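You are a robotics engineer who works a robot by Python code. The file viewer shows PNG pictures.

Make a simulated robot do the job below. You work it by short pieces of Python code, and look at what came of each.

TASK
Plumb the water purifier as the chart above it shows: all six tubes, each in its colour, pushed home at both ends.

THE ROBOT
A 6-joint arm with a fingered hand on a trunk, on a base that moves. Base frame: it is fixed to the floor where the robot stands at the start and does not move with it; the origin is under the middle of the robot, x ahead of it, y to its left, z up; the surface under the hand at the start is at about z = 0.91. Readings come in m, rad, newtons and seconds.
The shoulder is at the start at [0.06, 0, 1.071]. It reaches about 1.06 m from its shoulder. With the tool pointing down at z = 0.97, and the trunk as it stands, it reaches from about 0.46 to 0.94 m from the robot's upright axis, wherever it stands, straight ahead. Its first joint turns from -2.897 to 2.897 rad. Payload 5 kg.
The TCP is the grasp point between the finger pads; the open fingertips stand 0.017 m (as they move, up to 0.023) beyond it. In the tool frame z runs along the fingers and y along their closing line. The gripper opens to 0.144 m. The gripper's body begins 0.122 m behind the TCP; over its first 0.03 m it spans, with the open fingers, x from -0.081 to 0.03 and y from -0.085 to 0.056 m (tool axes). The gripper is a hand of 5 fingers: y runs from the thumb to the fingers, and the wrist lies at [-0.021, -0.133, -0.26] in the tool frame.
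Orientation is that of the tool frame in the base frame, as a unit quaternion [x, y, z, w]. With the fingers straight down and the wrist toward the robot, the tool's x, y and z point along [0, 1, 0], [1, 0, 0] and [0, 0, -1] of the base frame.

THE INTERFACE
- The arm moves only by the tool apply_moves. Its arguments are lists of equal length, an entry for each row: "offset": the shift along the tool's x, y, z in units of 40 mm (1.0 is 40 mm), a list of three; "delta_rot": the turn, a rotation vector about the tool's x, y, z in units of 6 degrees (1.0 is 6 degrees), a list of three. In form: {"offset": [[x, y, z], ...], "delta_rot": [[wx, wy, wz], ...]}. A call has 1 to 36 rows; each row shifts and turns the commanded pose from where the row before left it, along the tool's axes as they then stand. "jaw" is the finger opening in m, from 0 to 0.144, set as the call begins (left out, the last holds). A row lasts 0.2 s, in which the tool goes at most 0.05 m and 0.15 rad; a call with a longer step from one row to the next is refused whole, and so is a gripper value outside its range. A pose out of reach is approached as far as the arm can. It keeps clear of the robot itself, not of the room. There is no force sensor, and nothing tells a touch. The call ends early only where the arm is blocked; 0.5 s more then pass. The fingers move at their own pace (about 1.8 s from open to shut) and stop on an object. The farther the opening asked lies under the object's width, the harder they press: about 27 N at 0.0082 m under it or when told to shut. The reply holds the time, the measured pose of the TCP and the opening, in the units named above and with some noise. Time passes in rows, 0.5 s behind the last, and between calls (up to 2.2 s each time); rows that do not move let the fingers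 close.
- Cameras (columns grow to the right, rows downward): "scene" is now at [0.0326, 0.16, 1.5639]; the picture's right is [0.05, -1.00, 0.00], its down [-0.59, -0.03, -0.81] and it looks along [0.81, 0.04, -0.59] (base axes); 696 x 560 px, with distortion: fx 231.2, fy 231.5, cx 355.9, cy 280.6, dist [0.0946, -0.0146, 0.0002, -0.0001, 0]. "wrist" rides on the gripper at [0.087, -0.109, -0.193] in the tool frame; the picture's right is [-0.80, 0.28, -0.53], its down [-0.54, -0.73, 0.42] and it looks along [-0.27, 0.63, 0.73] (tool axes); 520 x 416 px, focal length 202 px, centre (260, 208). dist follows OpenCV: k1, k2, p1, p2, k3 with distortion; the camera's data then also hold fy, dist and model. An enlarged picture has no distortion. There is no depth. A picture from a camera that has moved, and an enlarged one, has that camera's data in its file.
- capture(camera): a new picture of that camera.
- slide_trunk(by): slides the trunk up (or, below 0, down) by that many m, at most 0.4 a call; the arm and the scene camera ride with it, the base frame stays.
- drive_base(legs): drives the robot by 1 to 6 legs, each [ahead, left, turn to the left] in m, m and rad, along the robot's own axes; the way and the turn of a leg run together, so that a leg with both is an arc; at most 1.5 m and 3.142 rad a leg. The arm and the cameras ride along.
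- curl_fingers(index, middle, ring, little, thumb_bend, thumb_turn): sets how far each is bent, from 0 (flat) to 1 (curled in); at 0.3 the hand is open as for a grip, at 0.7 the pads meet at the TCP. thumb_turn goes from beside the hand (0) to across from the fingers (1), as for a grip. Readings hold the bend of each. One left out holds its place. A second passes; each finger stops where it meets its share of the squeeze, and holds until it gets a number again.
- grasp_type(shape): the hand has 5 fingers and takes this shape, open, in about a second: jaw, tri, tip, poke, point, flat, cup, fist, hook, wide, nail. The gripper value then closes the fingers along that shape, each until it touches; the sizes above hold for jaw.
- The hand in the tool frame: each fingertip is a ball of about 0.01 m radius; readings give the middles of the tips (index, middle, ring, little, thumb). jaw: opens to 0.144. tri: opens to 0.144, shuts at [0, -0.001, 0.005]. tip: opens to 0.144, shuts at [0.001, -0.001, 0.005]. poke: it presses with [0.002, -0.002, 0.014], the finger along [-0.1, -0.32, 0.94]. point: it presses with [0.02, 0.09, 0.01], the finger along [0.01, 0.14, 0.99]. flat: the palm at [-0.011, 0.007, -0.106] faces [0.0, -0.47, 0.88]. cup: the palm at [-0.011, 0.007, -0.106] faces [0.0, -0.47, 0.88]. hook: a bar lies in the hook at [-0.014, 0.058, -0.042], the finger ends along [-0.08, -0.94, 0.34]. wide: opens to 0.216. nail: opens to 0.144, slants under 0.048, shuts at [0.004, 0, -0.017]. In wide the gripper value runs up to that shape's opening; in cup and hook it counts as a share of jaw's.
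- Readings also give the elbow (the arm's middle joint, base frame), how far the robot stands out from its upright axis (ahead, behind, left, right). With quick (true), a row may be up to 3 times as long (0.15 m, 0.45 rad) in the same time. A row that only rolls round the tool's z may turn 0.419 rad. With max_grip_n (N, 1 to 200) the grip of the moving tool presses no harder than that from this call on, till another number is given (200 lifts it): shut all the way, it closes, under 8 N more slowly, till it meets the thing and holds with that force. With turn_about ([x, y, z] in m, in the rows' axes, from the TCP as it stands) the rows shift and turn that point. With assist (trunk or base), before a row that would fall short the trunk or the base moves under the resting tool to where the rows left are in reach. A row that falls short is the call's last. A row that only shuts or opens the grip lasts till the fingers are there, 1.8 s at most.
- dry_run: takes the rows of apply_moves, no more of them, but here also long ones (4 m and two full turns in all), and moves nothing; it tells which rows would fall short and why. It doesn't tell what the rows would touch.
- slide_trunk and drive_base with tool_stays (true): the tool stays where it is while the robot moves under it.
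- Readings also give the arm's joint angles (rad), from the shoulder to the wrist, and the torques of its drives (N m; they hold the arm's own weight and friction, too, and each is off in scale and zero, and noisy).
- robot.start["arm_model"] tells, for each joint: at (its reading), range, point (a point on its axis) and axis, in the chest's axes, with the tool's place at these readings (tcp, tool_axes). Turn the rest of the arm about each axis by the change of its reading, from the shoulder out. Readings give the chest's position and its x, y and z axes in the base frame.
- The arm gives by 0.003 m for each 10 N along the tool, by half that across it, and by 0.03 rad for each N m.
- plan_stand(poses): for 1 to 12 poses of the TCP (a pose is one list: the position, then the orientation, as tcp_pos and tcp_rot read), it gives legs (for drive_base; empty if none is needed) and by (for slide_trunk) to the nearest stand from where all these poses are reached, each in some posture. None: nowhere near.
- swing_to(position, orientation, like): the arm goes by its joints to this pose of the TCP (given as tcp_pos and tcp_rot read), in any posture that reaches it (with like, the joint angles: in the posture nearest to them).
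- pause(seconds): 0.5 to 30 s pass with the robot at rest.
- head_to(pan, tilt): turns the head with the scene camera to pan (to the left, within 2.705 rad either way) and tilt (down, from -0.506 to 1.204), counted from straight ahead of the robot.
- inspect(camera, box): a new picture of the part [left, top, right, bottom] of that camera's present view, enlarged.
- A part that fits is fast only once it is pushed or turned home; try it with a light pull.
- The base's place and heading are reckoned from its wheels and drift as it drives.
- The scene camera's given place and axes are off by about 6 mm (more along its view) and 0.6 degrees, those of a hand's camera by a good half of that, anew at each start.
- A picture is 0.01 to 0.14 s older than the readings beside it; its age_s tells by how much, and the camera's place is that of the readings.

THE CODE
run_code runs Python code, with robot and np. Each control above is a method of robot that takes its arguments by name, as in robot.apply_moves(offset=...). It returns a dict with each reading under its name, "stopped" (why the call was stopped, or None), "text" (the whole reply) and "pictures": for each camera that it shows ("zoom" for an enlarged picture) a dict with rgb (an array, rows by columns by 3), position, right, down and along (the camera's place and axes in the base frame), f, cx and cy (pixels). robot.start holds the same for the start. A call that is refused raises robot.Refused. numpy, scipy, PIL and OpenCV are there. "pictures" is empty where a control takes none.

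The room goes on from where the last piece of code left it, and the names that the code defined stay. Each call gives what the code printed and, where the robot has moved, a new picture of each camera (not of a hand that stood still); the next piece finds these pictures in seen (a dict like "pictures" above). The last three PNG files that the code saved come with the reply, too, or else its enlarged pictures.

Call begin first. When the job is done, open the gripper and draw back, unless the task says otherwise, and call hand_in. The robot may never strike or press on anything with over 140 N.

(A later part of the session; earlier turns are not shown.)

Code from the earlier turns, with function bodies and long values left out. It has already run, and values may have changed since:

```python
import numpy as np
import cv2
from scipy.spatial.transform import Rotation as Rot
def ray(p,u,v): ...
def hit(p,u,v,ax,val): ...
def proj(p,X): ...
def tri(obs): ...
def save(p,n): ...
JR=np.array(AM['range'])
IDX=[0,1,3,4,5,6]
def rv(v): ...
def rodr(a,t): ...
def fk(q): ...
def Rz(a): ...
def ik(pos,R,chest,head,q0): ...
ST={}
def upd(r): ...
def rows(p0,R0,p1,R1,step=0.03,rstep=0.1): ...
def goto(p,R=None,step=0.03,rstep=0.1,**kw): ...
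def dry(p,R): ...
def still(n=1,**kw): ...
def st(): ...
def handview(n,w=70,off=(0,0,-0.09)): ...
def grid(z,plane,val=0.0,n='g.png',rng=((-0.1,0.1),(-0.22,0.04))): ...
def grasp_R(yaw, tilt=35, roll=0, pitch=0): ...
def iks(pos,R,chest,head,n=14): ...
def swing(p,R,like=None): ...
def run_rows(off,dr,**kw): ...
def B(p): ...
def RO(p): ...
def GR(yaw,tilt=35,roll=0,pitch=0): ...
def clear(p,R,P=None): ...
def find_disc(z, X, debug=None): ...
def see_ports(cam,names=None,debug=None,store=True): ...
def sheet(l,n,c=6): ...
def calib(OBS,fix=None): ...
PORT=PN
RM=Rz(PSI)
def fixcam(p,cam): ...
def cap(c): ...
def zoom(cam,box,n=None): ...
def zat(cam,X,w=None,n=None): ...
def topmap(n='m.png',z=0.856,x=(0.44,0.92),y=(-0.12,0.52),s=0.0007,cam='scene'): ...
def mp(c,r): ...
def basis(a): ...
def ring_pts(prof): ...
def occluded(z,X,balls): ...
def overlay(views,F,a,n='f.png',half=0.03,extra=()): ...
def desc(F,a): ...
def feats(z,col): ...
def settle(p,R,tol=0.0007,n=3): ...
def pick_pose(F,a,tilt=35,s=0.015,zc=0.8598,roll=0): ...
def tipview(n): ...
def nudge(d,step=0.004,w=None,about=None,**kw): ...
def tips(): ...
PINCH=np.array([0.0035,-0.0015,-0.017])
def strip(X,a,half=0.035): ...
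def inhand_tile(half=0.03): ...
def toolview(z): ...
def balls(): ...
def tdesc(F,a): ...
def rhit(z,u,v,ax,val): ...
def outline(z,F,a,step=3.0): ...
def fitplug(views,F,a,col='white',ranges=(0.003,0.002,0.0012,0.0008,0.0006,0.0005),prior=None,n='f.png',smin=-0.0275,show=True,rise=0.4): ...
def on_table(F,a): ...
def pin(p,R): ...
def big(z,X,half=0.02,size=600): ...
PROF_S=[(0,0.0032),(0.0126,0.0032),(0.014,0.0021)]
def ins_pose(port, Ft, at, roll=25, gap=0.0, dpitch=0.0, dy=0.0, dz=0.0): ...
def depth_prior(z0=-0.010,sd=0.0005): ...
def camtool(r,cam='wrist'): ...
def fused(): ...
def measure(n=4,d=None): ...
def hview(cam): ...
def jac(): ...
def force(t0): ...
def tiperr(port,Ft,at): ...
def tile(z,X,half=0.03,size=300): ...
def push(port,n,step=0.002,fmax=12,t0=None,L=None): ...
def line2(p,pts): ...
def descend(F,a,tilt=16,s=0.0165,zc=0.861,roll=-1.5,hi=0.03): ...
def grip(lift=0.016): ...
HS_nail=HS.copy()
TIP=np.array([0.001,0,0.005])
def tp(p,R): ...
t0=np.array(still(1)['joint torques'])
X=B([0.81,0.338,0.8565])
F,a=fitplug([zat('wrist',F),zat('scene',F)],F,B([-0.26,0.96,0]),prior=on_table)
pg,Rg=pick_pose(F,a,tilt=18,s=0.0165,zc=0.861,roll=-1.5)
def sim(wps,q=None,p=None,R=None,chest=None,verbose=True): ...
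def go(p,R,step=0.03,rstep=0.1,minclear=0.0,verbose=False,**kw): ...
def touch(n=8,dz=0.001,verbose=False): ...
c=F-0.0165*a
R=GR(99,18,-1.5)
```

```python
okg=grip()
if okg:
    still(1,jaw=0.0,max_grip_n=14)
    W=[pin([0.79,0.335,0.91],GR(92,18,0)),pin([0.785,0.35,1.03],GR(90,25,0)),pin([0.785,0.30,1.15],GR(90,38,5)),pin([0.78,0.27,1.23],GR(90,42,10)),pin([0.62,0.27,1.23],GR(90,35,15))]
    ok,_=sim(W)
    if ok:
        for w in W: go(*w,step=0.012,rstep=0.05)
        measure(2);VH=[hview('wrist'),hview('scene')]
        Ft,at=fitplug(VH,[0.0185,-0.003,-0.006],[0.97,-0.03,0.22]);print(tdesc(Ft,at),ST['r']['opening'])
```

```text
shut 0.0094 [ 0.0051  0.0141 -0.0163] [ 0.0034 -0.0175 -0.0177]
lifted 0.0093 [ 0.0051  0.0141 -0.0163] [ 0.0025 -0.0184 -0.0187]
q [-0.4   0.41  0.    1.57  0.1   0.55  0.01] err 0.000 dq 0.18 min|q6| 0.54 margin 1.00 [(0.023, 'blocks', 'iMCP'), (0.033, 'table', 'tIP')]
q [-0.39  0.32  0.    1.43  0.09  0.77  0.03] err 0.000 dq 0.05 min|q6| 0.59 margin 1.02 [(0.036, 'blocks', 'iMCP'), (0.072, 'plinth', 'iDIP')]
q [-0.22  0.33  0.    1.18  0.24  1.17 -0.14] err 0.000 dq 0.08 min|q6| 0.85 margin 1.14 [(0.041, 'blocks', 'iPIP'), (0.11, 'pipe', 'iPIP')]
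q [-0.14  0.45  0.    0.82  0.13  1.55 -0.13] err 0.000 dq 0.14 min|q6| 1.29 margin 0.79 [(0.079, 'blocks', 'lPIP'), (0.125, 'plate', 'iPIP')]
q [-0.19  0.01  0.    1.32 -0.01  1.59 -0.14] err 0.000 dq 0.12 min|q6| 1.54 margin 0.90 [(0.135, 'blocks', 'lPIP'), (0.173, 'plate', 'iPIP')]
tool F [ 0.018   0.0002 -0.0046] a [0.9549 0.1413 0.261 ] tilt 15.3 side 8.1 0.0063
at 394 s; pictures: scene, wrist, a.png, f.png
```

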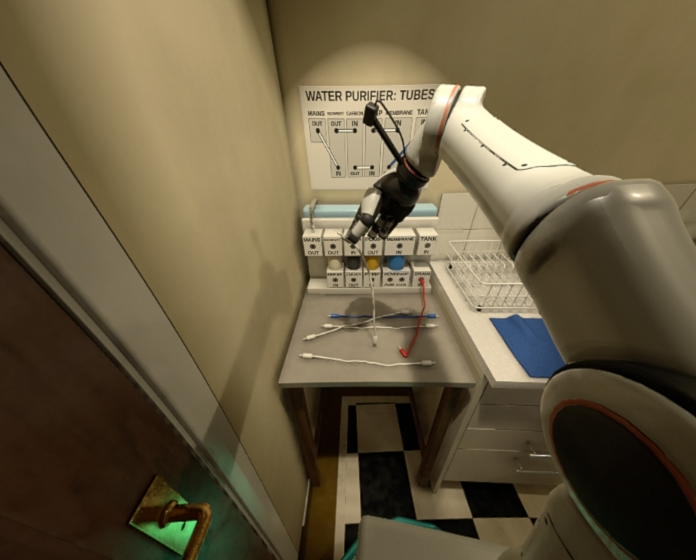

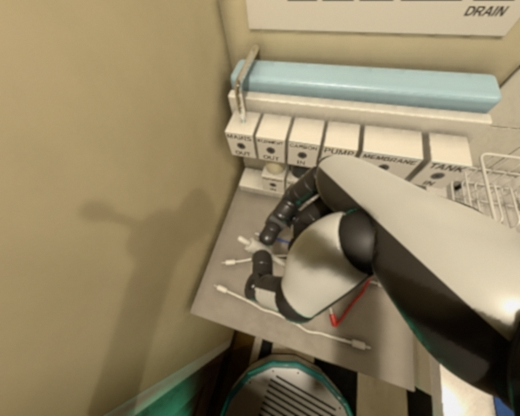

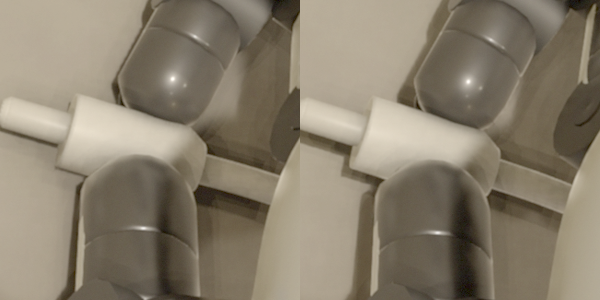

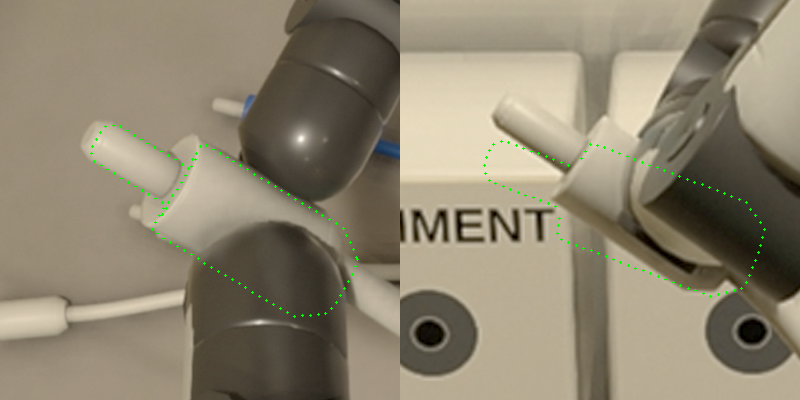

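```python
Ft,at=fitplug(VH,[0.020,-0.002,-0.009],[1,0.0,0.02]);print(tdesc(Ft,at),ST['r']['opening'])
W=[pin([0.60,0.30,1.23],GR(45,35,25)),pin([0.545,0.32,1.23],GR(0,35,35)),pin([0.55,0.32,1.15],GR(0,30,35))]
ok,_=sim(W)
if ok:
    for w in W[:2]: go(*w,step=0.012,rstep=0.05)
    still(8);zat('scene',B([0.5,0.33,0.9]),w=100,n='a.png')
```

```text
tool F [ 0.0214 -0.0023 -0.0093] a [ 0.9999 -0.0043  0.0163] tilt 0.9 side -0.2 0.0063
q [-0.49 -0.15  0.    1.46 -0.5   1.52  1.02] err 0.000 dq 0.13 min|q6| 1.46 margin 1.10 [(0.148, 'wall', 'tIP'), (0.238, 'blocks', 'iPIP')]
q [-0.85 -0.17  0.    1.47 -1.    1.88  1.99] err 0.000 dq 0.13 min|q6| 1.53 margin 0.98 [(0.102, 'wall', 'j6'), (0.281, 'blocks', 'iDIP')]
q [-0.79 -0.2   0.    1.66 -0.84  1.69  2.04] err 0.000 dq 0.07 min|q6| 1.69 margin 0.90 [(0.105, 'wall', 'j6'), (0.271, 'table', 'iDIP')]
at 403 s; pictures: scene, wrist, f.png, a.png
```

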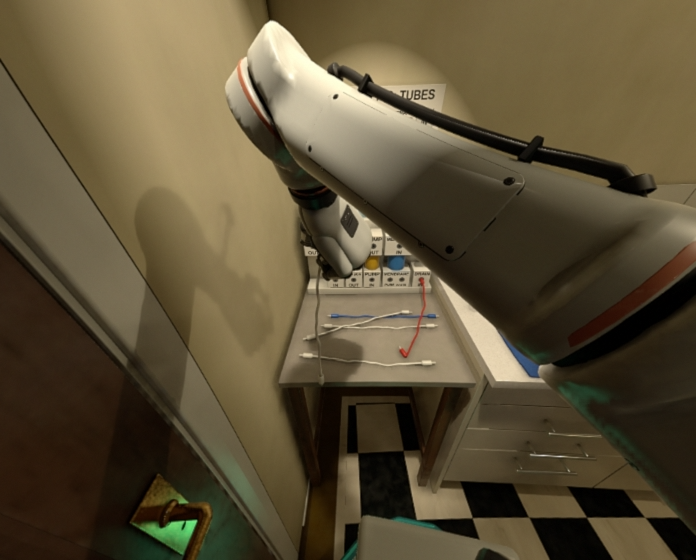

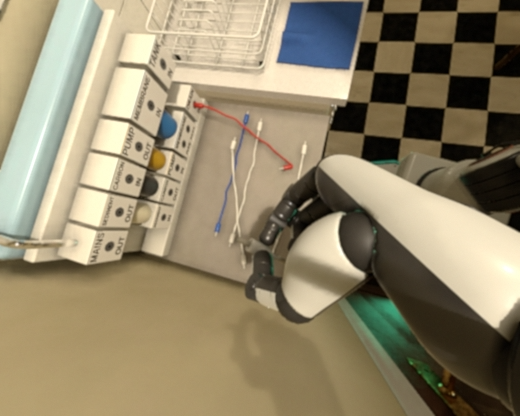

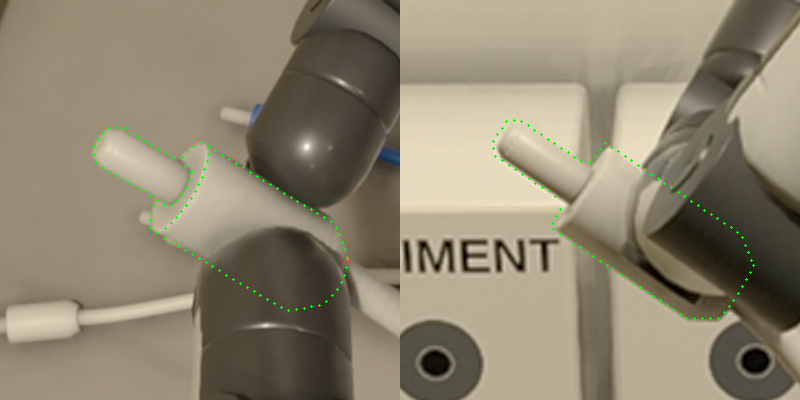

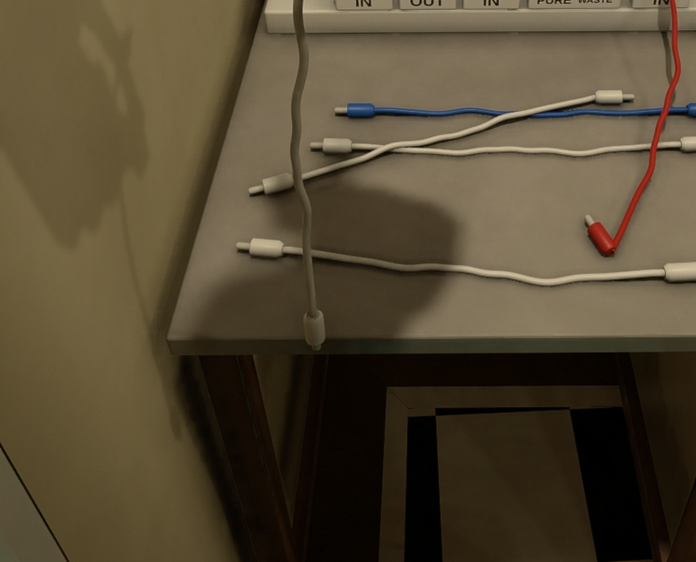

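```python
W=[pin([0.54,0.32,1.16],GR(0,28,35)),pin([0.65,0.33,1.11],GR(0,22,32)),pin([0.73,0.335,1.02],GR(0,18,30)),pin([0.78,0.34,0.95],GR(0,12,30))]
ok,_=sim(W)
if ok:
    for w in W: go(*w,step=0.01,rstep=0.05)
    measure(2);VH=[hview('wrist')]
    Ft,at=fitplug(VH,Ft,at,prior=depth_prior(-0.0096));print(tdesc(Ft,at),ST['r']['opening'])
    zat('scene',B([0.6,0.33,0.86]),w=90,n='a.png')
```

```text
q [-0.79 -0.2   0.    1.63 -0.84  1.75  1.97] err 0.000 dq 0.06 min|q6| 1.75 margin 0.93 [(0.105, 'wall', 'j6'), (0.281, 'table', 'iDIP')]
q [-0.65  0.12  0.    1.39 -0.78  1.71  1.79] err 0.000 dq 0.09 min|q6| 1.71 margin 0.98 [(0.097, 'wall', 'j6'), (0.228, 'blocks', 'itip')]
q [-0.59  0.38  0.    1.26 -0.72  1.61  1.75] err 0.000 dq 0.06 min|q6| 1.61 margin 1.18 [(0.087, 'wall', 'j6'), (0.144, 'table', 'iDIP')]
q [-0.54  0.61  0.    1.07 -0.68  1.63  1.62] err 0.000 dq 0.08 min|q6| 1.61 margin 1.03 [(0.072, 'blocks', 'cam'), (0.074, 'table', 'iDIP')]
tool F [ 0.0218 -0.0028 -0.0094] a [ 0.9982 -0.0576  0.0159] tilt 0.9 side -3.3 0.0061
at 416 s; pictures: scene, wrist, f.png, a.png
```

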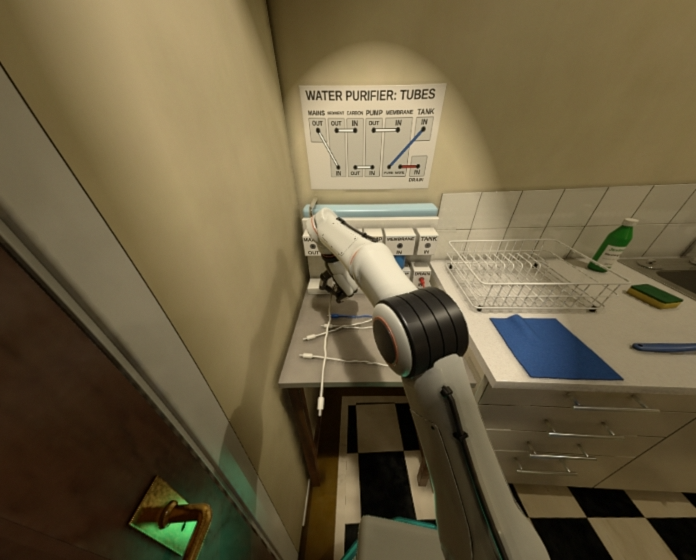

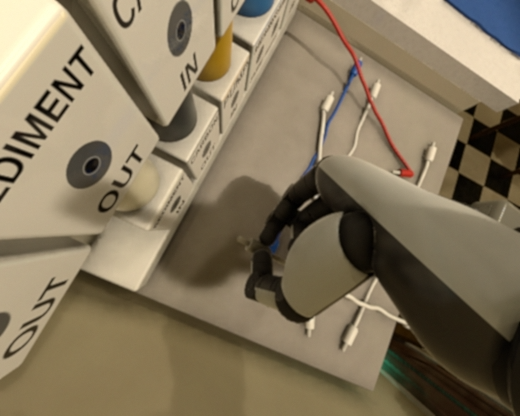

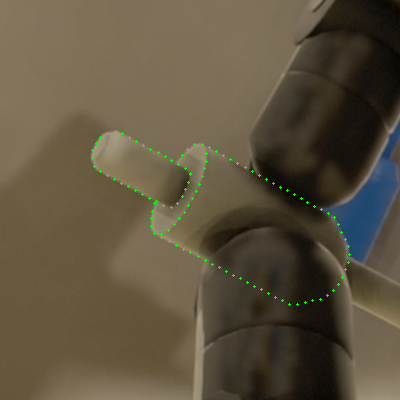

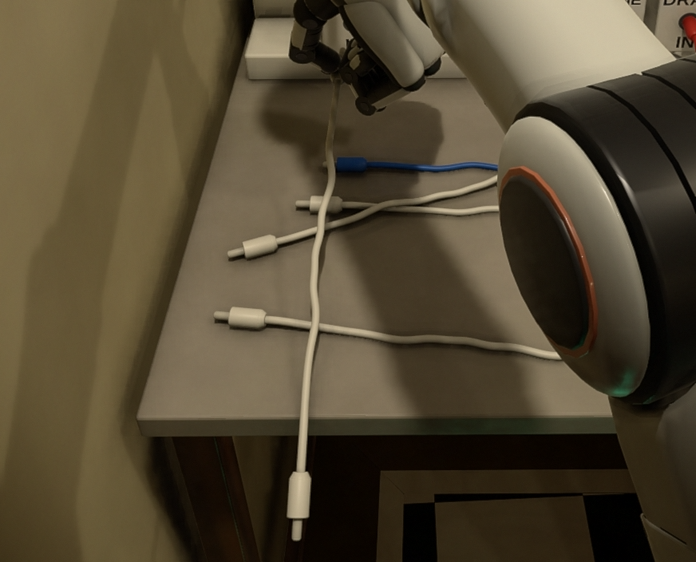

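```python
upd(robot.pause(seconds=4))
Za=zat('scene',B([0.47,0.35,0.85]),w=58,n='a.png');Zb=zat('wrist',B([0.45,0.35,0.85]),w=60,n='b.png')
```

```text
at 420 s; pictures: scene, wrist, a.png, b.png
```

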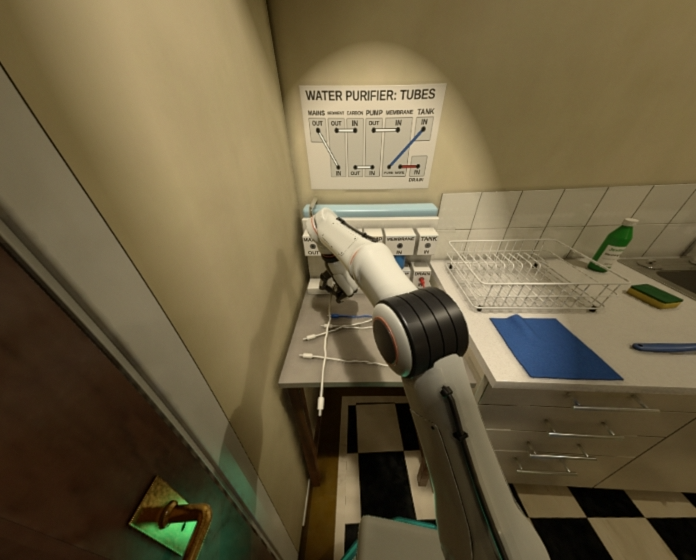

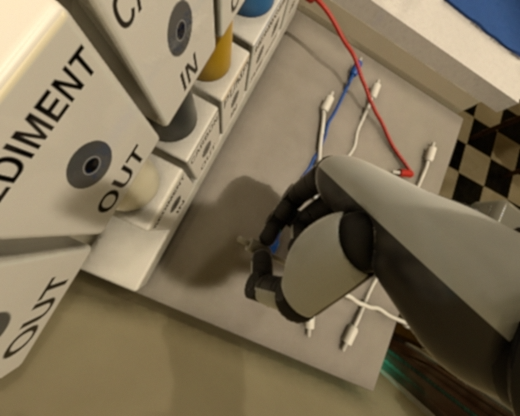

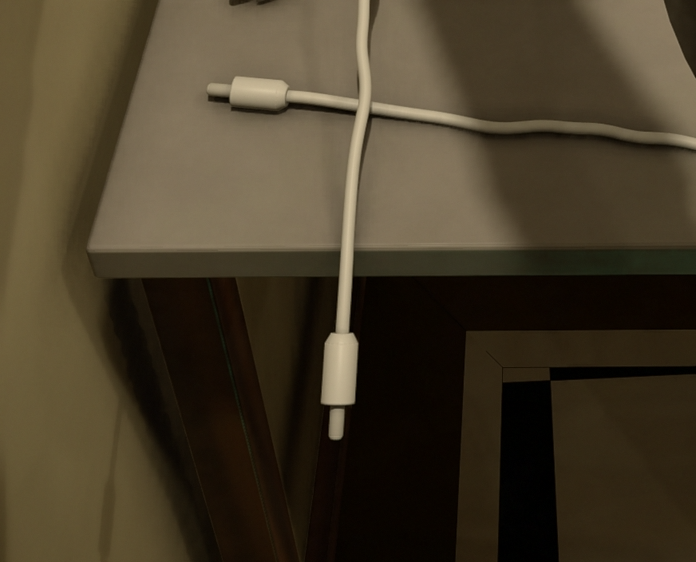

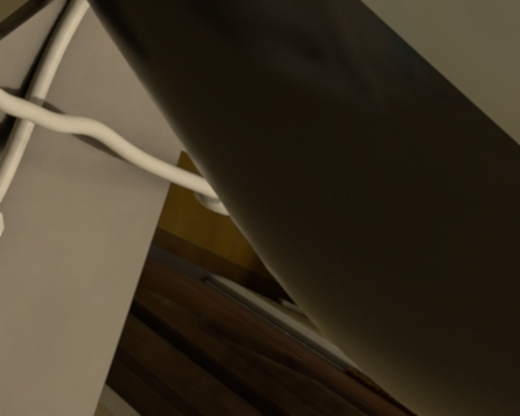

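```python
W=[pin([0.825,0.32,0.90],GR(28,8,0)),pin([0.828,0.32,0.8655],GR(28,4,0))]
ok,_=sim(W)
go(*W[0],step=0.01,rstep=0.05);measure(2,[0,0,0.0015]);go(*W[1],step=0.006,rstep=0.05)
r=still(2,jaw=0.026,max_grip_n=5)
go(*pin([0.825,0.32,0.895],GR(28,18,0)),step=0.008);still(2)
F=B([0.843,0.328,0.8565]);V=[zat('wrist',F),zat('scene',F)];overlay(V,F,B([0.88,0.47,0]),half=0.045)
```

```text
q [-0.63  0.76  0.    1.02 -1.13  1.55  1.33] err 0.000 dq 0.06 min|q6| 1.55 margin 0.96 [(0.015, 'wall', 'j6'), (0.029, 'blocks', 'iPIP')]
q [-0.63  0.85  0.    0.94 -1.14  1.6   1.27] err 0.000 dq 0.05 min|q6| 1.57 margin 0.91 [(0.006, 'table', 'itip'), (0.007, 'wall', 'j6')]
at 431 s; pictures: scene, wrist, f.png
```

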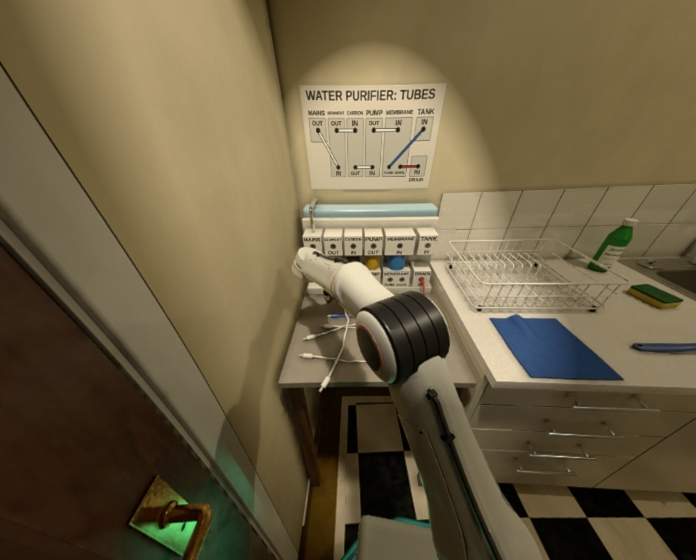

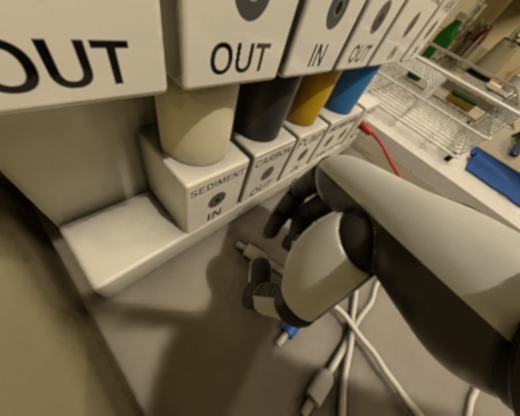

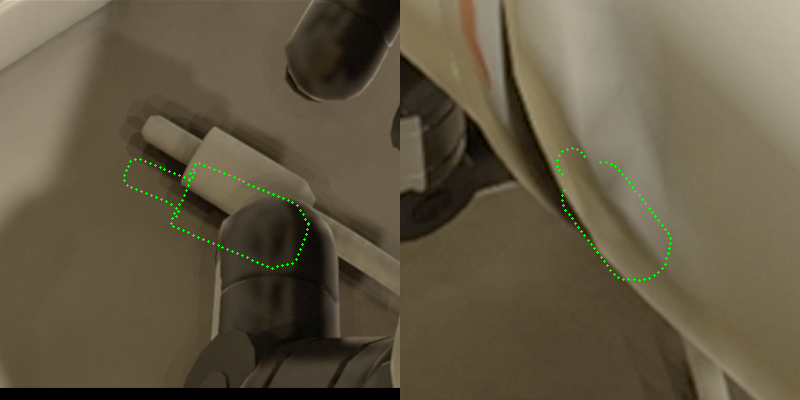

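```python
def search(z,F,cands,col='white',rng=0.012,rise=0.3):
    im=feats(z,col);sc=z['f']/((F-z['position'])@z['along']);im=cv2.GaussianBlur(im,(0,0),max(0.6,sc*0.0004))
    gx=cv2.Sobel(im,cv2.CV_32F,1,0,ksize=3)/8;gy=cv2.Sobel(im,cv2.CV_32F,0,1,ksize=3)/8
    st_=max(1,int(sc*0.0004));R_=int(rng*sc/st_);ds=np.arange(-R_,R_+1)*st_;H,W=im.shape[:2];best=(-1e9,)
    for a in cands:
        e1,e2=basis(a);M=np.array([a,e1,e2]);L,N,tag=outline(z,F,a,sc*0.001);k=(tag<2)&(L[:,0]>-0.027)
        if 'balls' in z: k&=~occluded(z,F+L@M,z['balls'])
        u=np.round(proj(z,F+L[k]@M)).astype(int);S=np.zeros((len(ds),len(ds)))
        for (x,y),n,t in zip(u,N[k],tag[k]):
            ix=np.ix_(np.clip(y+ds,0,H-1),np.clip(x+ds,0,W-1));g=-(gx[...,t][ix]*n[0]+gy[...,t][ix]*n[1])
            g=np.maximum(g,-rise*g) if (col=='white' or t==1) else g
            S+=np.sqrt(np.clip(g,0,6))
        S/=max(1,k.sum());j=np.unravel_index(S.argmax(),S.shape)
        if S[j]>best[0]: best=(S[j],a,proj(z,F)+[ds[j[1]],ds[j[0]]])
    return best
def adir(yaw,pitch=0): return B([np.cos(np.radians(yaw))*np.cos(np.radians(pitch)),np.sin(np.radians(yaw))*np.cos(np.radians(pitch)),np.sin(np.radians(pitch))])
def locate(Fr,yaw,col='white',cams=('wrist','scene'),rng=0.012,dyaw=24,n='f.png',prior=on_table):
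    F=B([Fr[0],Fr[1],Fr[2] if len(Fr)>2 else 0.8565]);V=[zat(c,F) for c in cams]
    s,a,u=search(V[0],F,[adir(yaw+d) for d in np.arange(-dyaw,dyaw+1,4)],col,rng);F=hit(V[0],u[0],u[1],2,F[2])
    F,a=fitplug(V,F,a,col,ranges=(0.0015,0.0012,0.0008,0.0006),prior=prior,n=n);print(desc(F,a),'score %.2f'%s);return F,a
F,a=locate([0.845,0.32],20,cams=('wrist',))
pg,Rg=pick_pose(F,a,tilt=18,s=0.0155,zc=0.861,roll=-1.5);sim([(pg+[0,0,0.02],Rg),(pg,Rg)])
```

```text
F [0.8482 0.3193 0.8565] yaw 19.6 pitch -0.5 score 2.12
q [-0.64  0.73  0.    1.16 -1.18  1.42  1.7 ] err 0.000 dq 0.08 min|q6| 1.34 margin 1.12 [(0.013, 'wall', 'j6'), (0.021, 'table', 'tIP')]
q [-0.64  0.74  0.    1.18 -1.18  1.38  1.75] err 0.000 dq 0.04 min|q6| 1.38 margin 1.15 [(0.001, 'table', 'tIP'), (0.013, 'wall', 'j6')]
at 431 s; pictures: f.png
```

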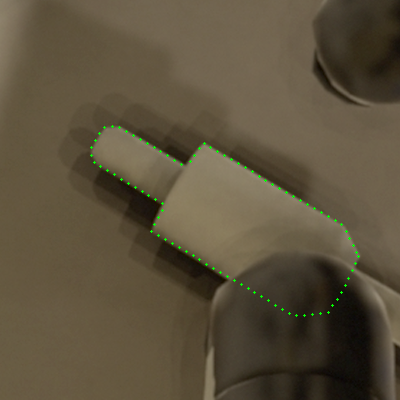

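```python
def descend(F,a,tilt=18,s=0.0155,zc=0.861,roll=-1.5,hi=0.025,dyaw=0,minclear=0.0):
    ar=RO(a);R=GR(np.degrees(np.arctan2(ar[1],ar[0]))+dyaw,tilt,roll);c=F-s*a;c[2]=zc;pg=c-R@PINCH
    go(pg+[0,0,hi],R,verbose=True,minclear=minclear);measure(2,[0,0,0.0015]);go(pg+[0,0,0.004],R,step=0.008,verbose=True,minclear=minclear)
    touch(7);return pg,R
def inhand(col='white',cams=('wrist',),z0=-0.0098,n='f.png',init=None,sd=0.0005):
    V=[hview(c) for c in cams]
    if init is None:
        cands=[np.array([np.cos(t)*np.cos(s),np.sin(s),np.sin(t)*np.cos(s)]) for t in np.radians(np.arange(-8,25,4)) for s in np.radians([-8,-3,2])]
        s,a,u=search(V[0],np.array([0.018,-0.002,-0.007]),cands,col,0.007);F=hit(V[0],u[0],u[1],2,z0+0.014*a[2]/a[0])
    else: F,a=init
    def pr(F,a):
        t=(0.004-F[0])/a[0];c=F+t*a;i,th=tips();return np.array([(c[2]-z0)/sd]*4+[(c[1]-(i[1]+th[1])/2-0.0008)/0.001]*2)
    F,a=fitplug(V,F,a,col,ranges=(0.0015,0.0012,0.0008,0.0006),prior=pr,n=n);c=F+(0.004-F[0])/a[0]*a
    print(tdesc(F,a),'pivot',c,'open',ST['r']['opening'],*tips());return F,a
descend(F,a,dyaw=3)
okg=grip(0.012)
if okg:
    still(4,jaw=0.0,max_grip_n=20)
    Ft,at=inhand()
    go(*pin([0.81,0.325,0.925],GR(10,16,20)),step=0.008,rstep=0.05)
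    Ft,at=inhand(n='g.png')
```

```text
q [-0.64  0.7   0.    1.19 -1.17  1.36  1.69] err 0.000 dq 0.05 min|q6| 1.31 margin 1.16 [(0.021, 'wall', 'j6'), (0.026, 'table', 'tIP')]
q [-0.64  0.71  0.    1.22 -1.17  1.33  1.73] err 0.000 dq 0.04 min|q6| 1.33 margin 1.18 [(0.005, 'table', 'tIP'), (0.021, 'wall', 'j6')]
touch 4 [0.8325 0.3142 0.8619] [ 1.5 -0.1 -3.5] 0.0
shut 0.0091 [ 0.0053  0.0133 -0.0165] [ 0.0026 -0.0181 -0.018 ]
lifted 0.0093 [ 0.0038  0.0133 -0.0159] [ 0.0032 -0.0183 -0.0182]
tool F [ 0.0152 -0.0008 -0.0088] a [0.9344 0.0501 0.3528] tilt 20.7 side 2.9 pivot [ 0.004  -0.0014 -0.013 ] open 0.0076 [ 0.0045  0.0136 -0.0156] [ 0.0043 -0.0176 -0.0188]
tool F [ 0.0143  0.0002 -0.0063] a [0.9414 0.0324 0.3358] tilt 19.6 side 1.9 pivot [ 0.004  -0.0002 -0.01  ] open 0.0078 [ 0.0052  0.012  -0.0164] [ 0.0028 -0.0183 -0.018 ]
at 447 s; pictures: scene, wrist, a.png, f.png, g.png
```

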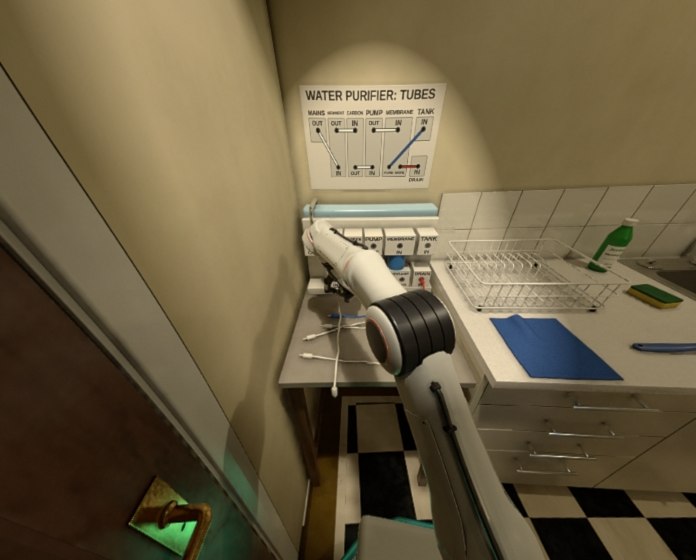

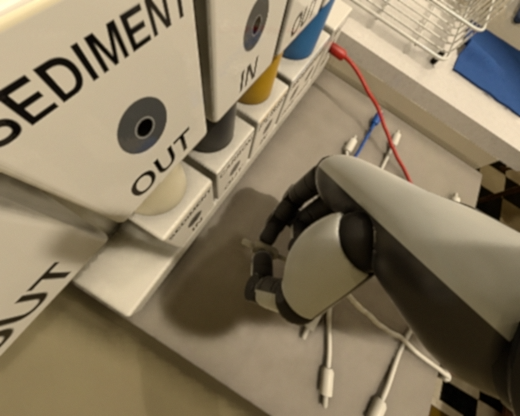

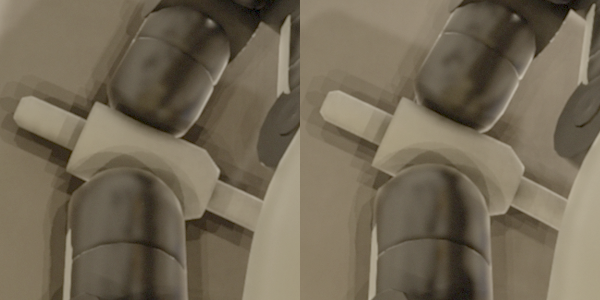

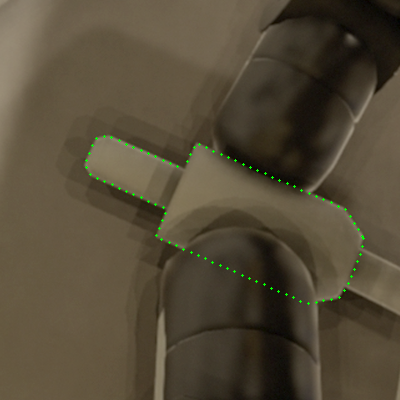

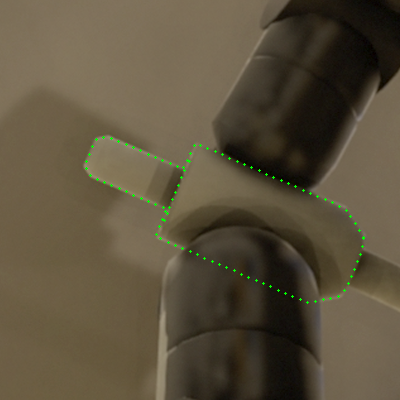

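```python
Ft,at=inhand(z0=-0.0115,init=(Ft,at),sd=0.0003)
ROLL=30
sim([ins_pose('sedin',Ft,at,ROLL,gap=0.045),ins_pose('sedin',Ft,at,ROLL,gap=0.0)])
go(*ins_pose('sedin',Ft,at,ROLL,gap=0.045),step=0.008,rstep=0.04);measure()
Ft,at=inhand(z0=-0.0115,init=(Ft,at),sd=0.0003);print(tiperr('sedin',Ft,at))
VH2=[hview('wrist'),hview('scene')];overlay(VH2,Ft,at,extra=[ST['R'].T@(PORT['sedin']-ST['p'])],half=0.05)
```

```text
tool F [ 0.0149 -0.0007 -0.0078] a [0.9437 0.0326 0.3292] tilt 19.2 side 1.9 pivot [ 0.004  -0.001  -0.0116] open 0.0078 [ 0.0052  0.012  -0.0164] [ 0.0028 -0.0183 -0.018 ]
q [-0.53  0.67  0.    1.04 -0.67  1.45  1.76] err 0.000 dq 0.06 min|q6| 1.45 margin 1.01 [(0.044, 'blocks', 'cam'), (0.053, 'plinth', 'iDIP')]
q [-0.5   0.86  0.    0.73 -0.71  1.59  1.65] err 0.000 dq 0.17 min|q6| 1.51 margin 0.70 [(0.001, 'blocks', 'iDIP'), (0.024, 'plinth', 'iDIP')]
tool F [ 0.015  -0.0004 -0.0075] a [0.9373 0.0403 0.3461] tilt 20.3 side 2.3 pivot [ 0.004  -0.0009 -0.0116] open 0.0078 [ 0.0052  0.012  -0.0164] [ 0.0037 -0.0178 -0.0178]
(array([-0.0314,  0.0001, -0.0009]), array([ 0.2187, -0.8634]))
at 455 s; pictures: scene, wrist, f.png
```

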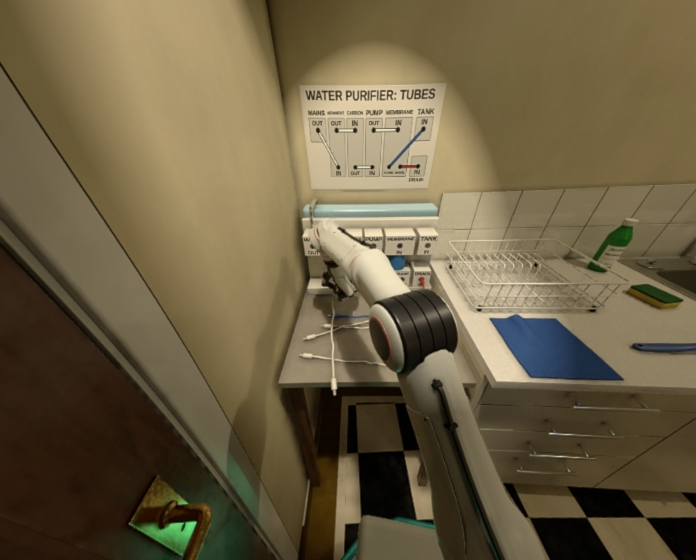

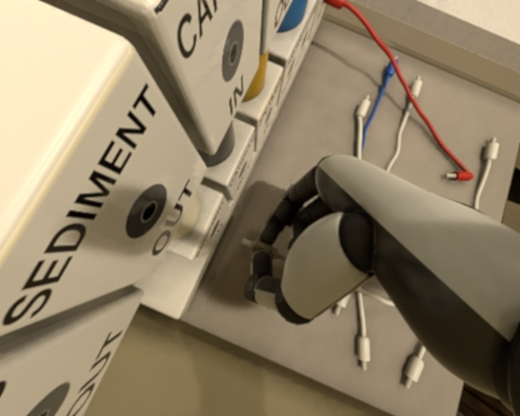

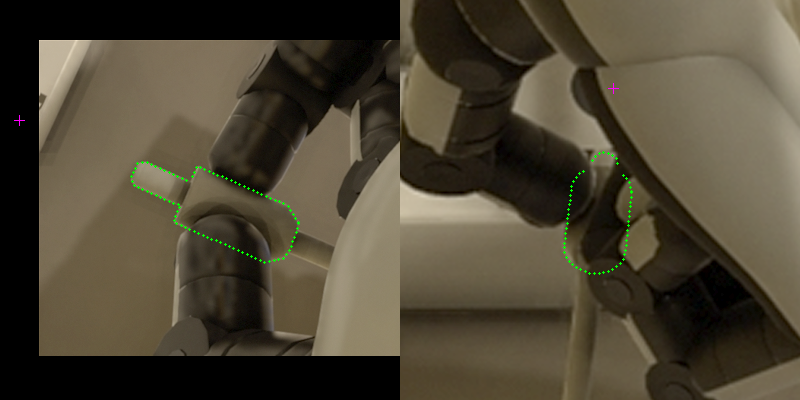

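```python
def bigo(z,F,a,X,half=0.015,size=500,gain=1.0):
    im,A_=big(z,X,half,size);im=np.clip(im.astype(float)*gain,0,255).astype(np.uint8);e1,e2=basis(a);M=np.array([a,e1,e2]);sc=z['f']/((F-z['position'])@z['along'])
    L,N,_=outline(z,F,a,sc*0.001);im2=im.copy()
    for u in proj(z,F+L@M): cv2.circle(im2,tuple(np.round(A_@np.r_[u,1]).astype(int).tolist()),1,(0,255,0),-1)
    return [im,im2]
sheet(bigo(VH2[1],Ft,at,Ft,0.025,gain=1.4),'a.png',2)
```

```text
at 455 s; pictures: a.png
```

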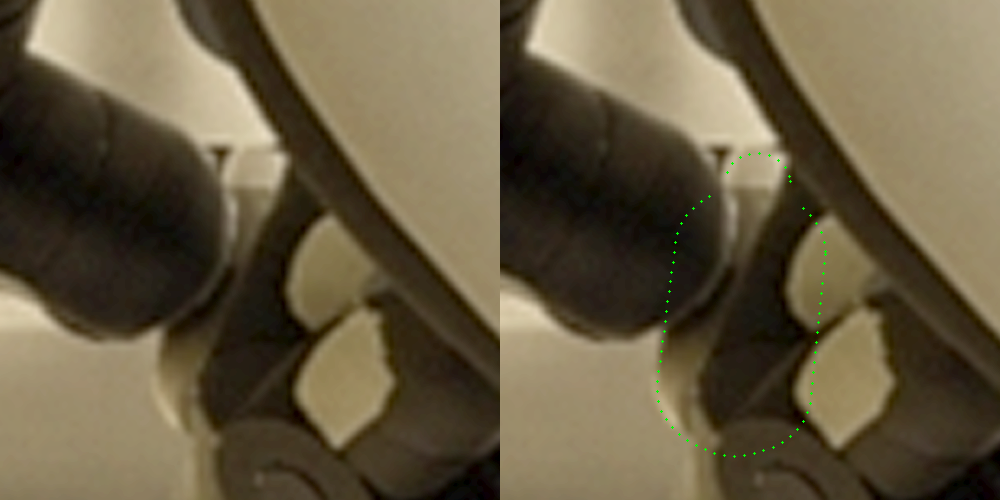

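```python
def approach(port,roll,gap=0.02,dy=0,dz=0,dpitch=0,minclear=-0.001):
    go(*ins_pose(port,Ft,at,roll,gap=gap,dy=dy,dz=dz,dpitch=dpitch),step=0.006,rstep=0.04,minclear=minclear);measure()
    e,an=tiperr(port,Ft,at);print('before',(e*1000).round(1),an.round(1))
    nudge(B([0.001,dy-e[1],dz-e[2]]));nudge(B([-0.003-e[0]-0.001,0,0]));return np.array(still(1)['joint torques'])
def push(port,n,step=0.002,fmax=12,t0=None,L=None,stop=0.0175,early=4.5,cam='scene'):
    for i in range(n):
        nudge(B([step,0,0]));r=still(1);ST['p'],ST['R']=fused();f=force(t0);e,an=tiperr(port,Ft,at)
        print(i,'tip mm',(e*1000).round(1),'F',f.round(1),r['opening'],*tips())
        if L is not None: L.append(tile(zat(cam,PORT[port]),PORT[port]+B([-0.015,0,0])))
        if step>0 and (f[0]>fmax or r['stopped'] or e[0]>stop or (e[0]<0.004 and f[0]>early)): break
    return e,f
t0=approach('sedin',ROLL)
still(1,jaw=0.0,max_grip_n=27)
L=[];e,f=push('sedin',10,t0=t0,L=L,fmax=14);sheet(L,'a.png',4)
```

```text
before [-6.4  0.3  0.1] [-0.3 -0.2]
0 tip mm [-1.   0.9  0.1] F [-0.4 -0.1  0.1] 0.0065 [ 0.0059  0.0123 -0.0143] [ 0.0035 -0.0171 -0.0179]
1 tip mm [ 0.7 -0.4  0. ] F [0.7 0.9 1.1] 0.0056 [ 0.0063  0.0112 -0.0163] [ 0.0051 -0.0159 -0.0177]
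2 tip mm [3.1 0.2 0.6] F [-0.   0.7  1.6] 0.0051 [ 0.0056  0.0117 -0.0149] [ 0.0051 -0.0159 -0.0177]
3 tip mm [ 5.3 -0.7 -0.8] F [2.3 2.3 3.8] 0.0033 [ 0.0058  0.0111 -0.0142] [ 0.0048 -0.0147 -0.0179]
4 tip mm [ 7.5 -0.8  0.1] F [2.1 2.6 4.8] 0.0032 [ 0.0058  0.0111 -0.0142] [ 0.0048 -0.0147 -0.0179]
5 tip mm [ 8.  -0.8 -0. ] F [5.5 2.9 3.3] 0.0032 [ 0.0058  0.0111 -0.0142] [ 0.0039 -0.0146 -0.018 ]
6 tip mm [8.  0.4 0.2] F [8.4 3.3 2.5] 0.0032 [ 0.0058  0.0111 -0.0142] [ 0.0039 -0.0146 -0.018 ]
7 tip mm [ 9.4 -0.5 -0.3] F [10.8  2.6  3.3] 0.0037 [ 0.0066  0.0117 -0.0148] [ 0.0039 -0.0146 -0.018 ]
8 tip mm [10.9 -1.2 -0.2] F [12.3  3.7  3.6] 0.0037 [ 0.0061  0.0121 -0.0152] [ 0.0029 -0.0152 -0.0185]
9 tip mm [12.6 -1.5  0.1] F [13.4  4.2  2.4] 0.0036 [ 0.0059  0.0122 -0.0155] [ 0.0019 -0.015  -0.0176]
at 472 s; pictures: scene, wrist, a.png
```

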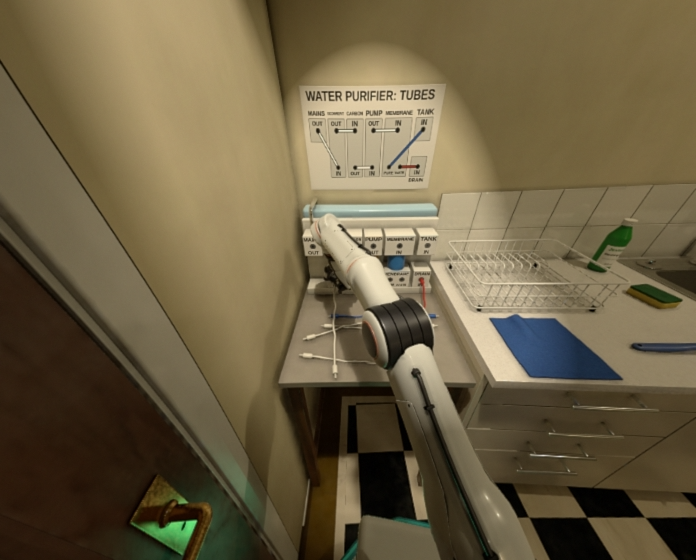

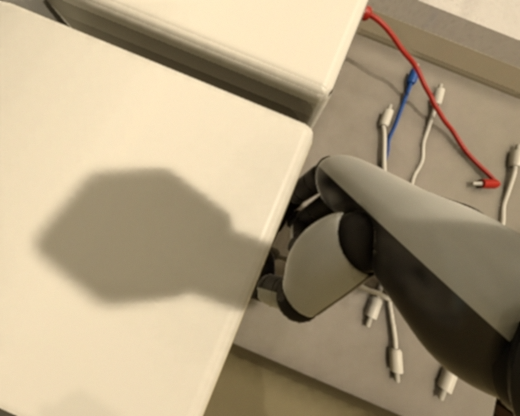

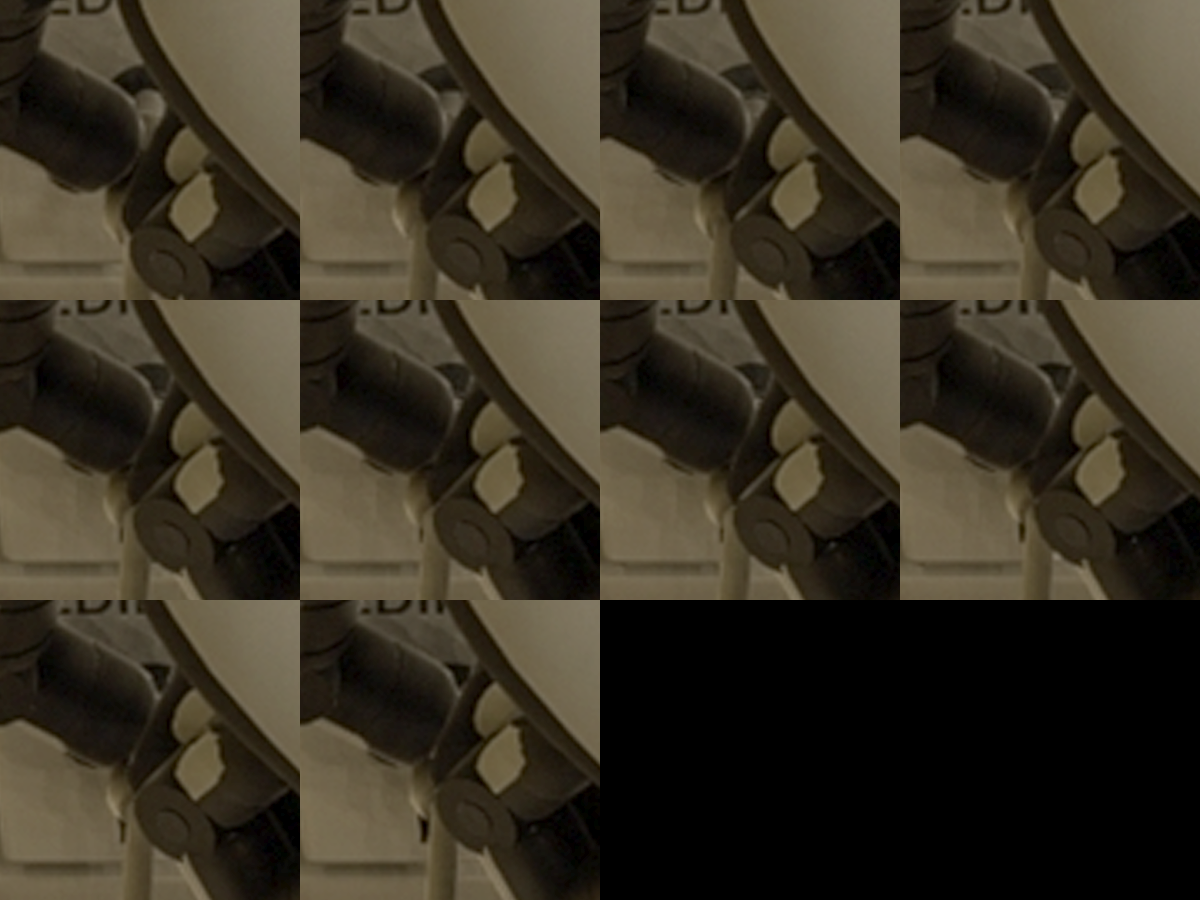

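```python
nudge(B([0,-0.0005,-0.0004]))
L=[];e,f=push('sedin',4,step=0.0013,t0=t0,L=L,fmax=18)
def pulltest(port,t0,n=8,L=None):
    for i in range(n):
        nudge(B([-0.0012,0,0]));r=still(1);ST['p'],ST['R']=fused();f=force(t0);e,an=tiperr(port,Ft,at)
        print('pull',i,'tip mm',(e*1000).round(1),'F',f.round(1),r['opening'])
        if f[0]<-3.5: break
    if L is not None: L.append(tile(zat('scene',PORT[port]),PORT[port]+B([-0.015,0,0])))
pulltest('sedin',t0,L=L);sheet(L,'a.png',4)
```

```text
0 tip mm [14.2 -1.5 -0.4] F [15.2  3.9  2.2] 0.0037 [ 0.0059  0.0122 -0.0155] [ 0.0011 -0.0149 -0.018 ]
1 tip mm [15.  -1.6 -0.1] F [15.4  4.1  2. ] 0.0041 [ 0.0059  0.0122 -0.0155] [ 0.0011 -0.0149 -0.018 ]
2 tip mm [16.4 -1.4  1. ] F [16.6  3.   2.9] 0.0041 [ 0.0059  0.0122 -0.0155] [ 0.0011 -0.0149 -0.018 ]
3 tip mm [16.8 -1.4  0.9] F [18.7  4.   2.2] 0.0041 [ 0.0059  0.0122 -0.0155] [ 0.0011 -0.0149 -0.018 ]
pull 0 tip mm [16.8 -1.5  0.9] F [16.2  2.8  1.6] 0.0041
pull 1 tip mm [16.7 -1.5  0.9] F [10.7  2.9  2.1] 0.0042
pull 2 tip mm [16.5 -1.5  0.9] F [7.5 3.  1.2] 0.0041
pull 3 tip mm [16.7 -1.   0.8] F [4.7 2.6 0.7] 0.0041
pull 4 tip mm [16.6 -1.   0.8] F [3.8 2.5 2.5] 0.004
pull 5 tip mm [16.4 -0.9 -0.3] F [1.4 1.9 1. ] 0.0039
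pull 6 tip mm [15.  -1.9  1. ] F [-4.4  1.4  1.4] 0.0035
at 481 s; pictures: scene, wrist, a.png
```

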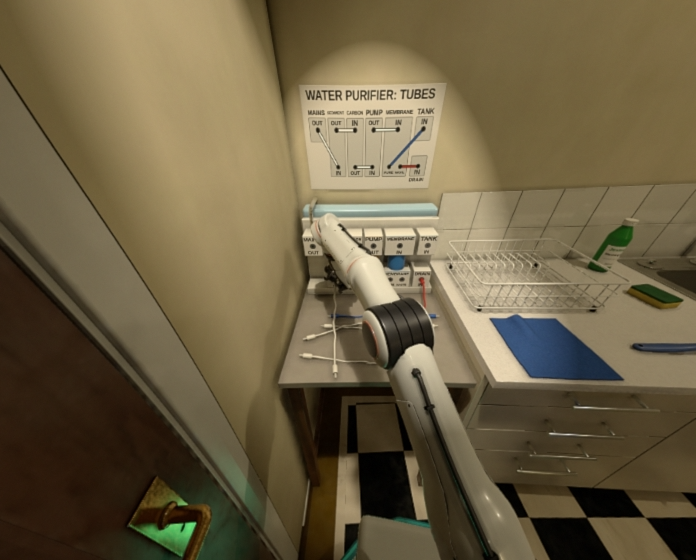

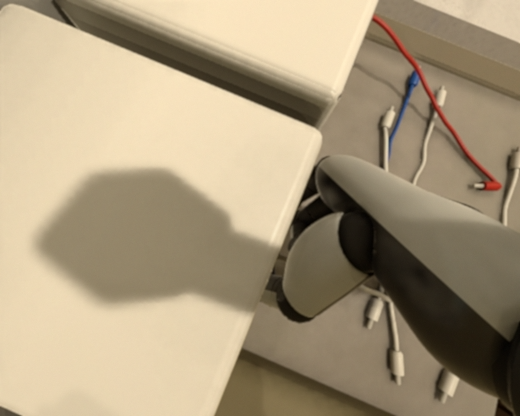

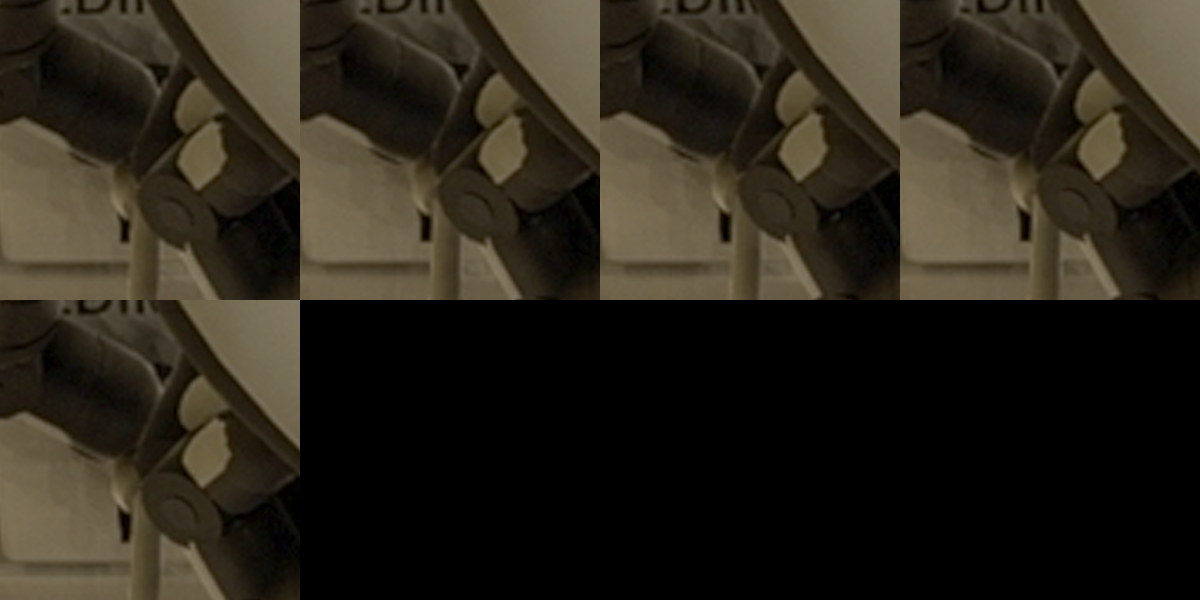

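```python
def release(jaw=0.024,back=0.08,rise=0.03):
    nudge(B([0.0008,0,0]));r=still(3,jaw=jaw,max_grip_n=5);print('released',r['opening'],*tips())
    up=-ST['R'][:,2];up=up-(up@RM[:,0])*RM[:,0];up/=np.linalg.norm(up)
    nudge(B([-0.008,0,0])+0.002*up);nudge(B([-0.015,0,0])+0.025*up,step=0.008);nudge(B([-back,0.0,rise]),step=0.015)
def seat(port,col='white',cams=('wrist','scene'),n='f.png'):
    P=PORT[port];V=[zat(c,P+B([-0.012,0,0])) for c in cams];out=[]
    for z in V:
        def pr(F,a): d=RO(F-P);return np.r_[[d[1]/0.0004]*6,[d[2]/0.0004]*6,[RO(a)[1]/0.03]*3,[RO(a)[2]/0.03]*3]
        global PROF_S
        F,a=fitplug([z],P,RM[:,0],col,ranges=(0.002,0.0012,0.0008),prior=pr,show=False);out.append((RO(F-P)*1000).round(1))
    print(port,out)
    L=[]
    for z in V: L+=bigo(z,P,RM[:,0],P+B([-0.01,0,0]),0.028,400,1.2)
    sheet(L,n,4 if len(L)>2 else 2)
release()
go(*pin([0.76,0.26,1.01],GR(30,30,30)));still(2)
seat('sedin')
```

```text
released 0.0255 [ 0.0026  0.0228 -0.0157] [ 0.0028 -0.0231 -0.0184]
sedin [array([-0.3,  1.7, -0.1]), array([-1.5,  0.1, -0. ])]
at 489 s; pictures: scene, wrist, f.png
```

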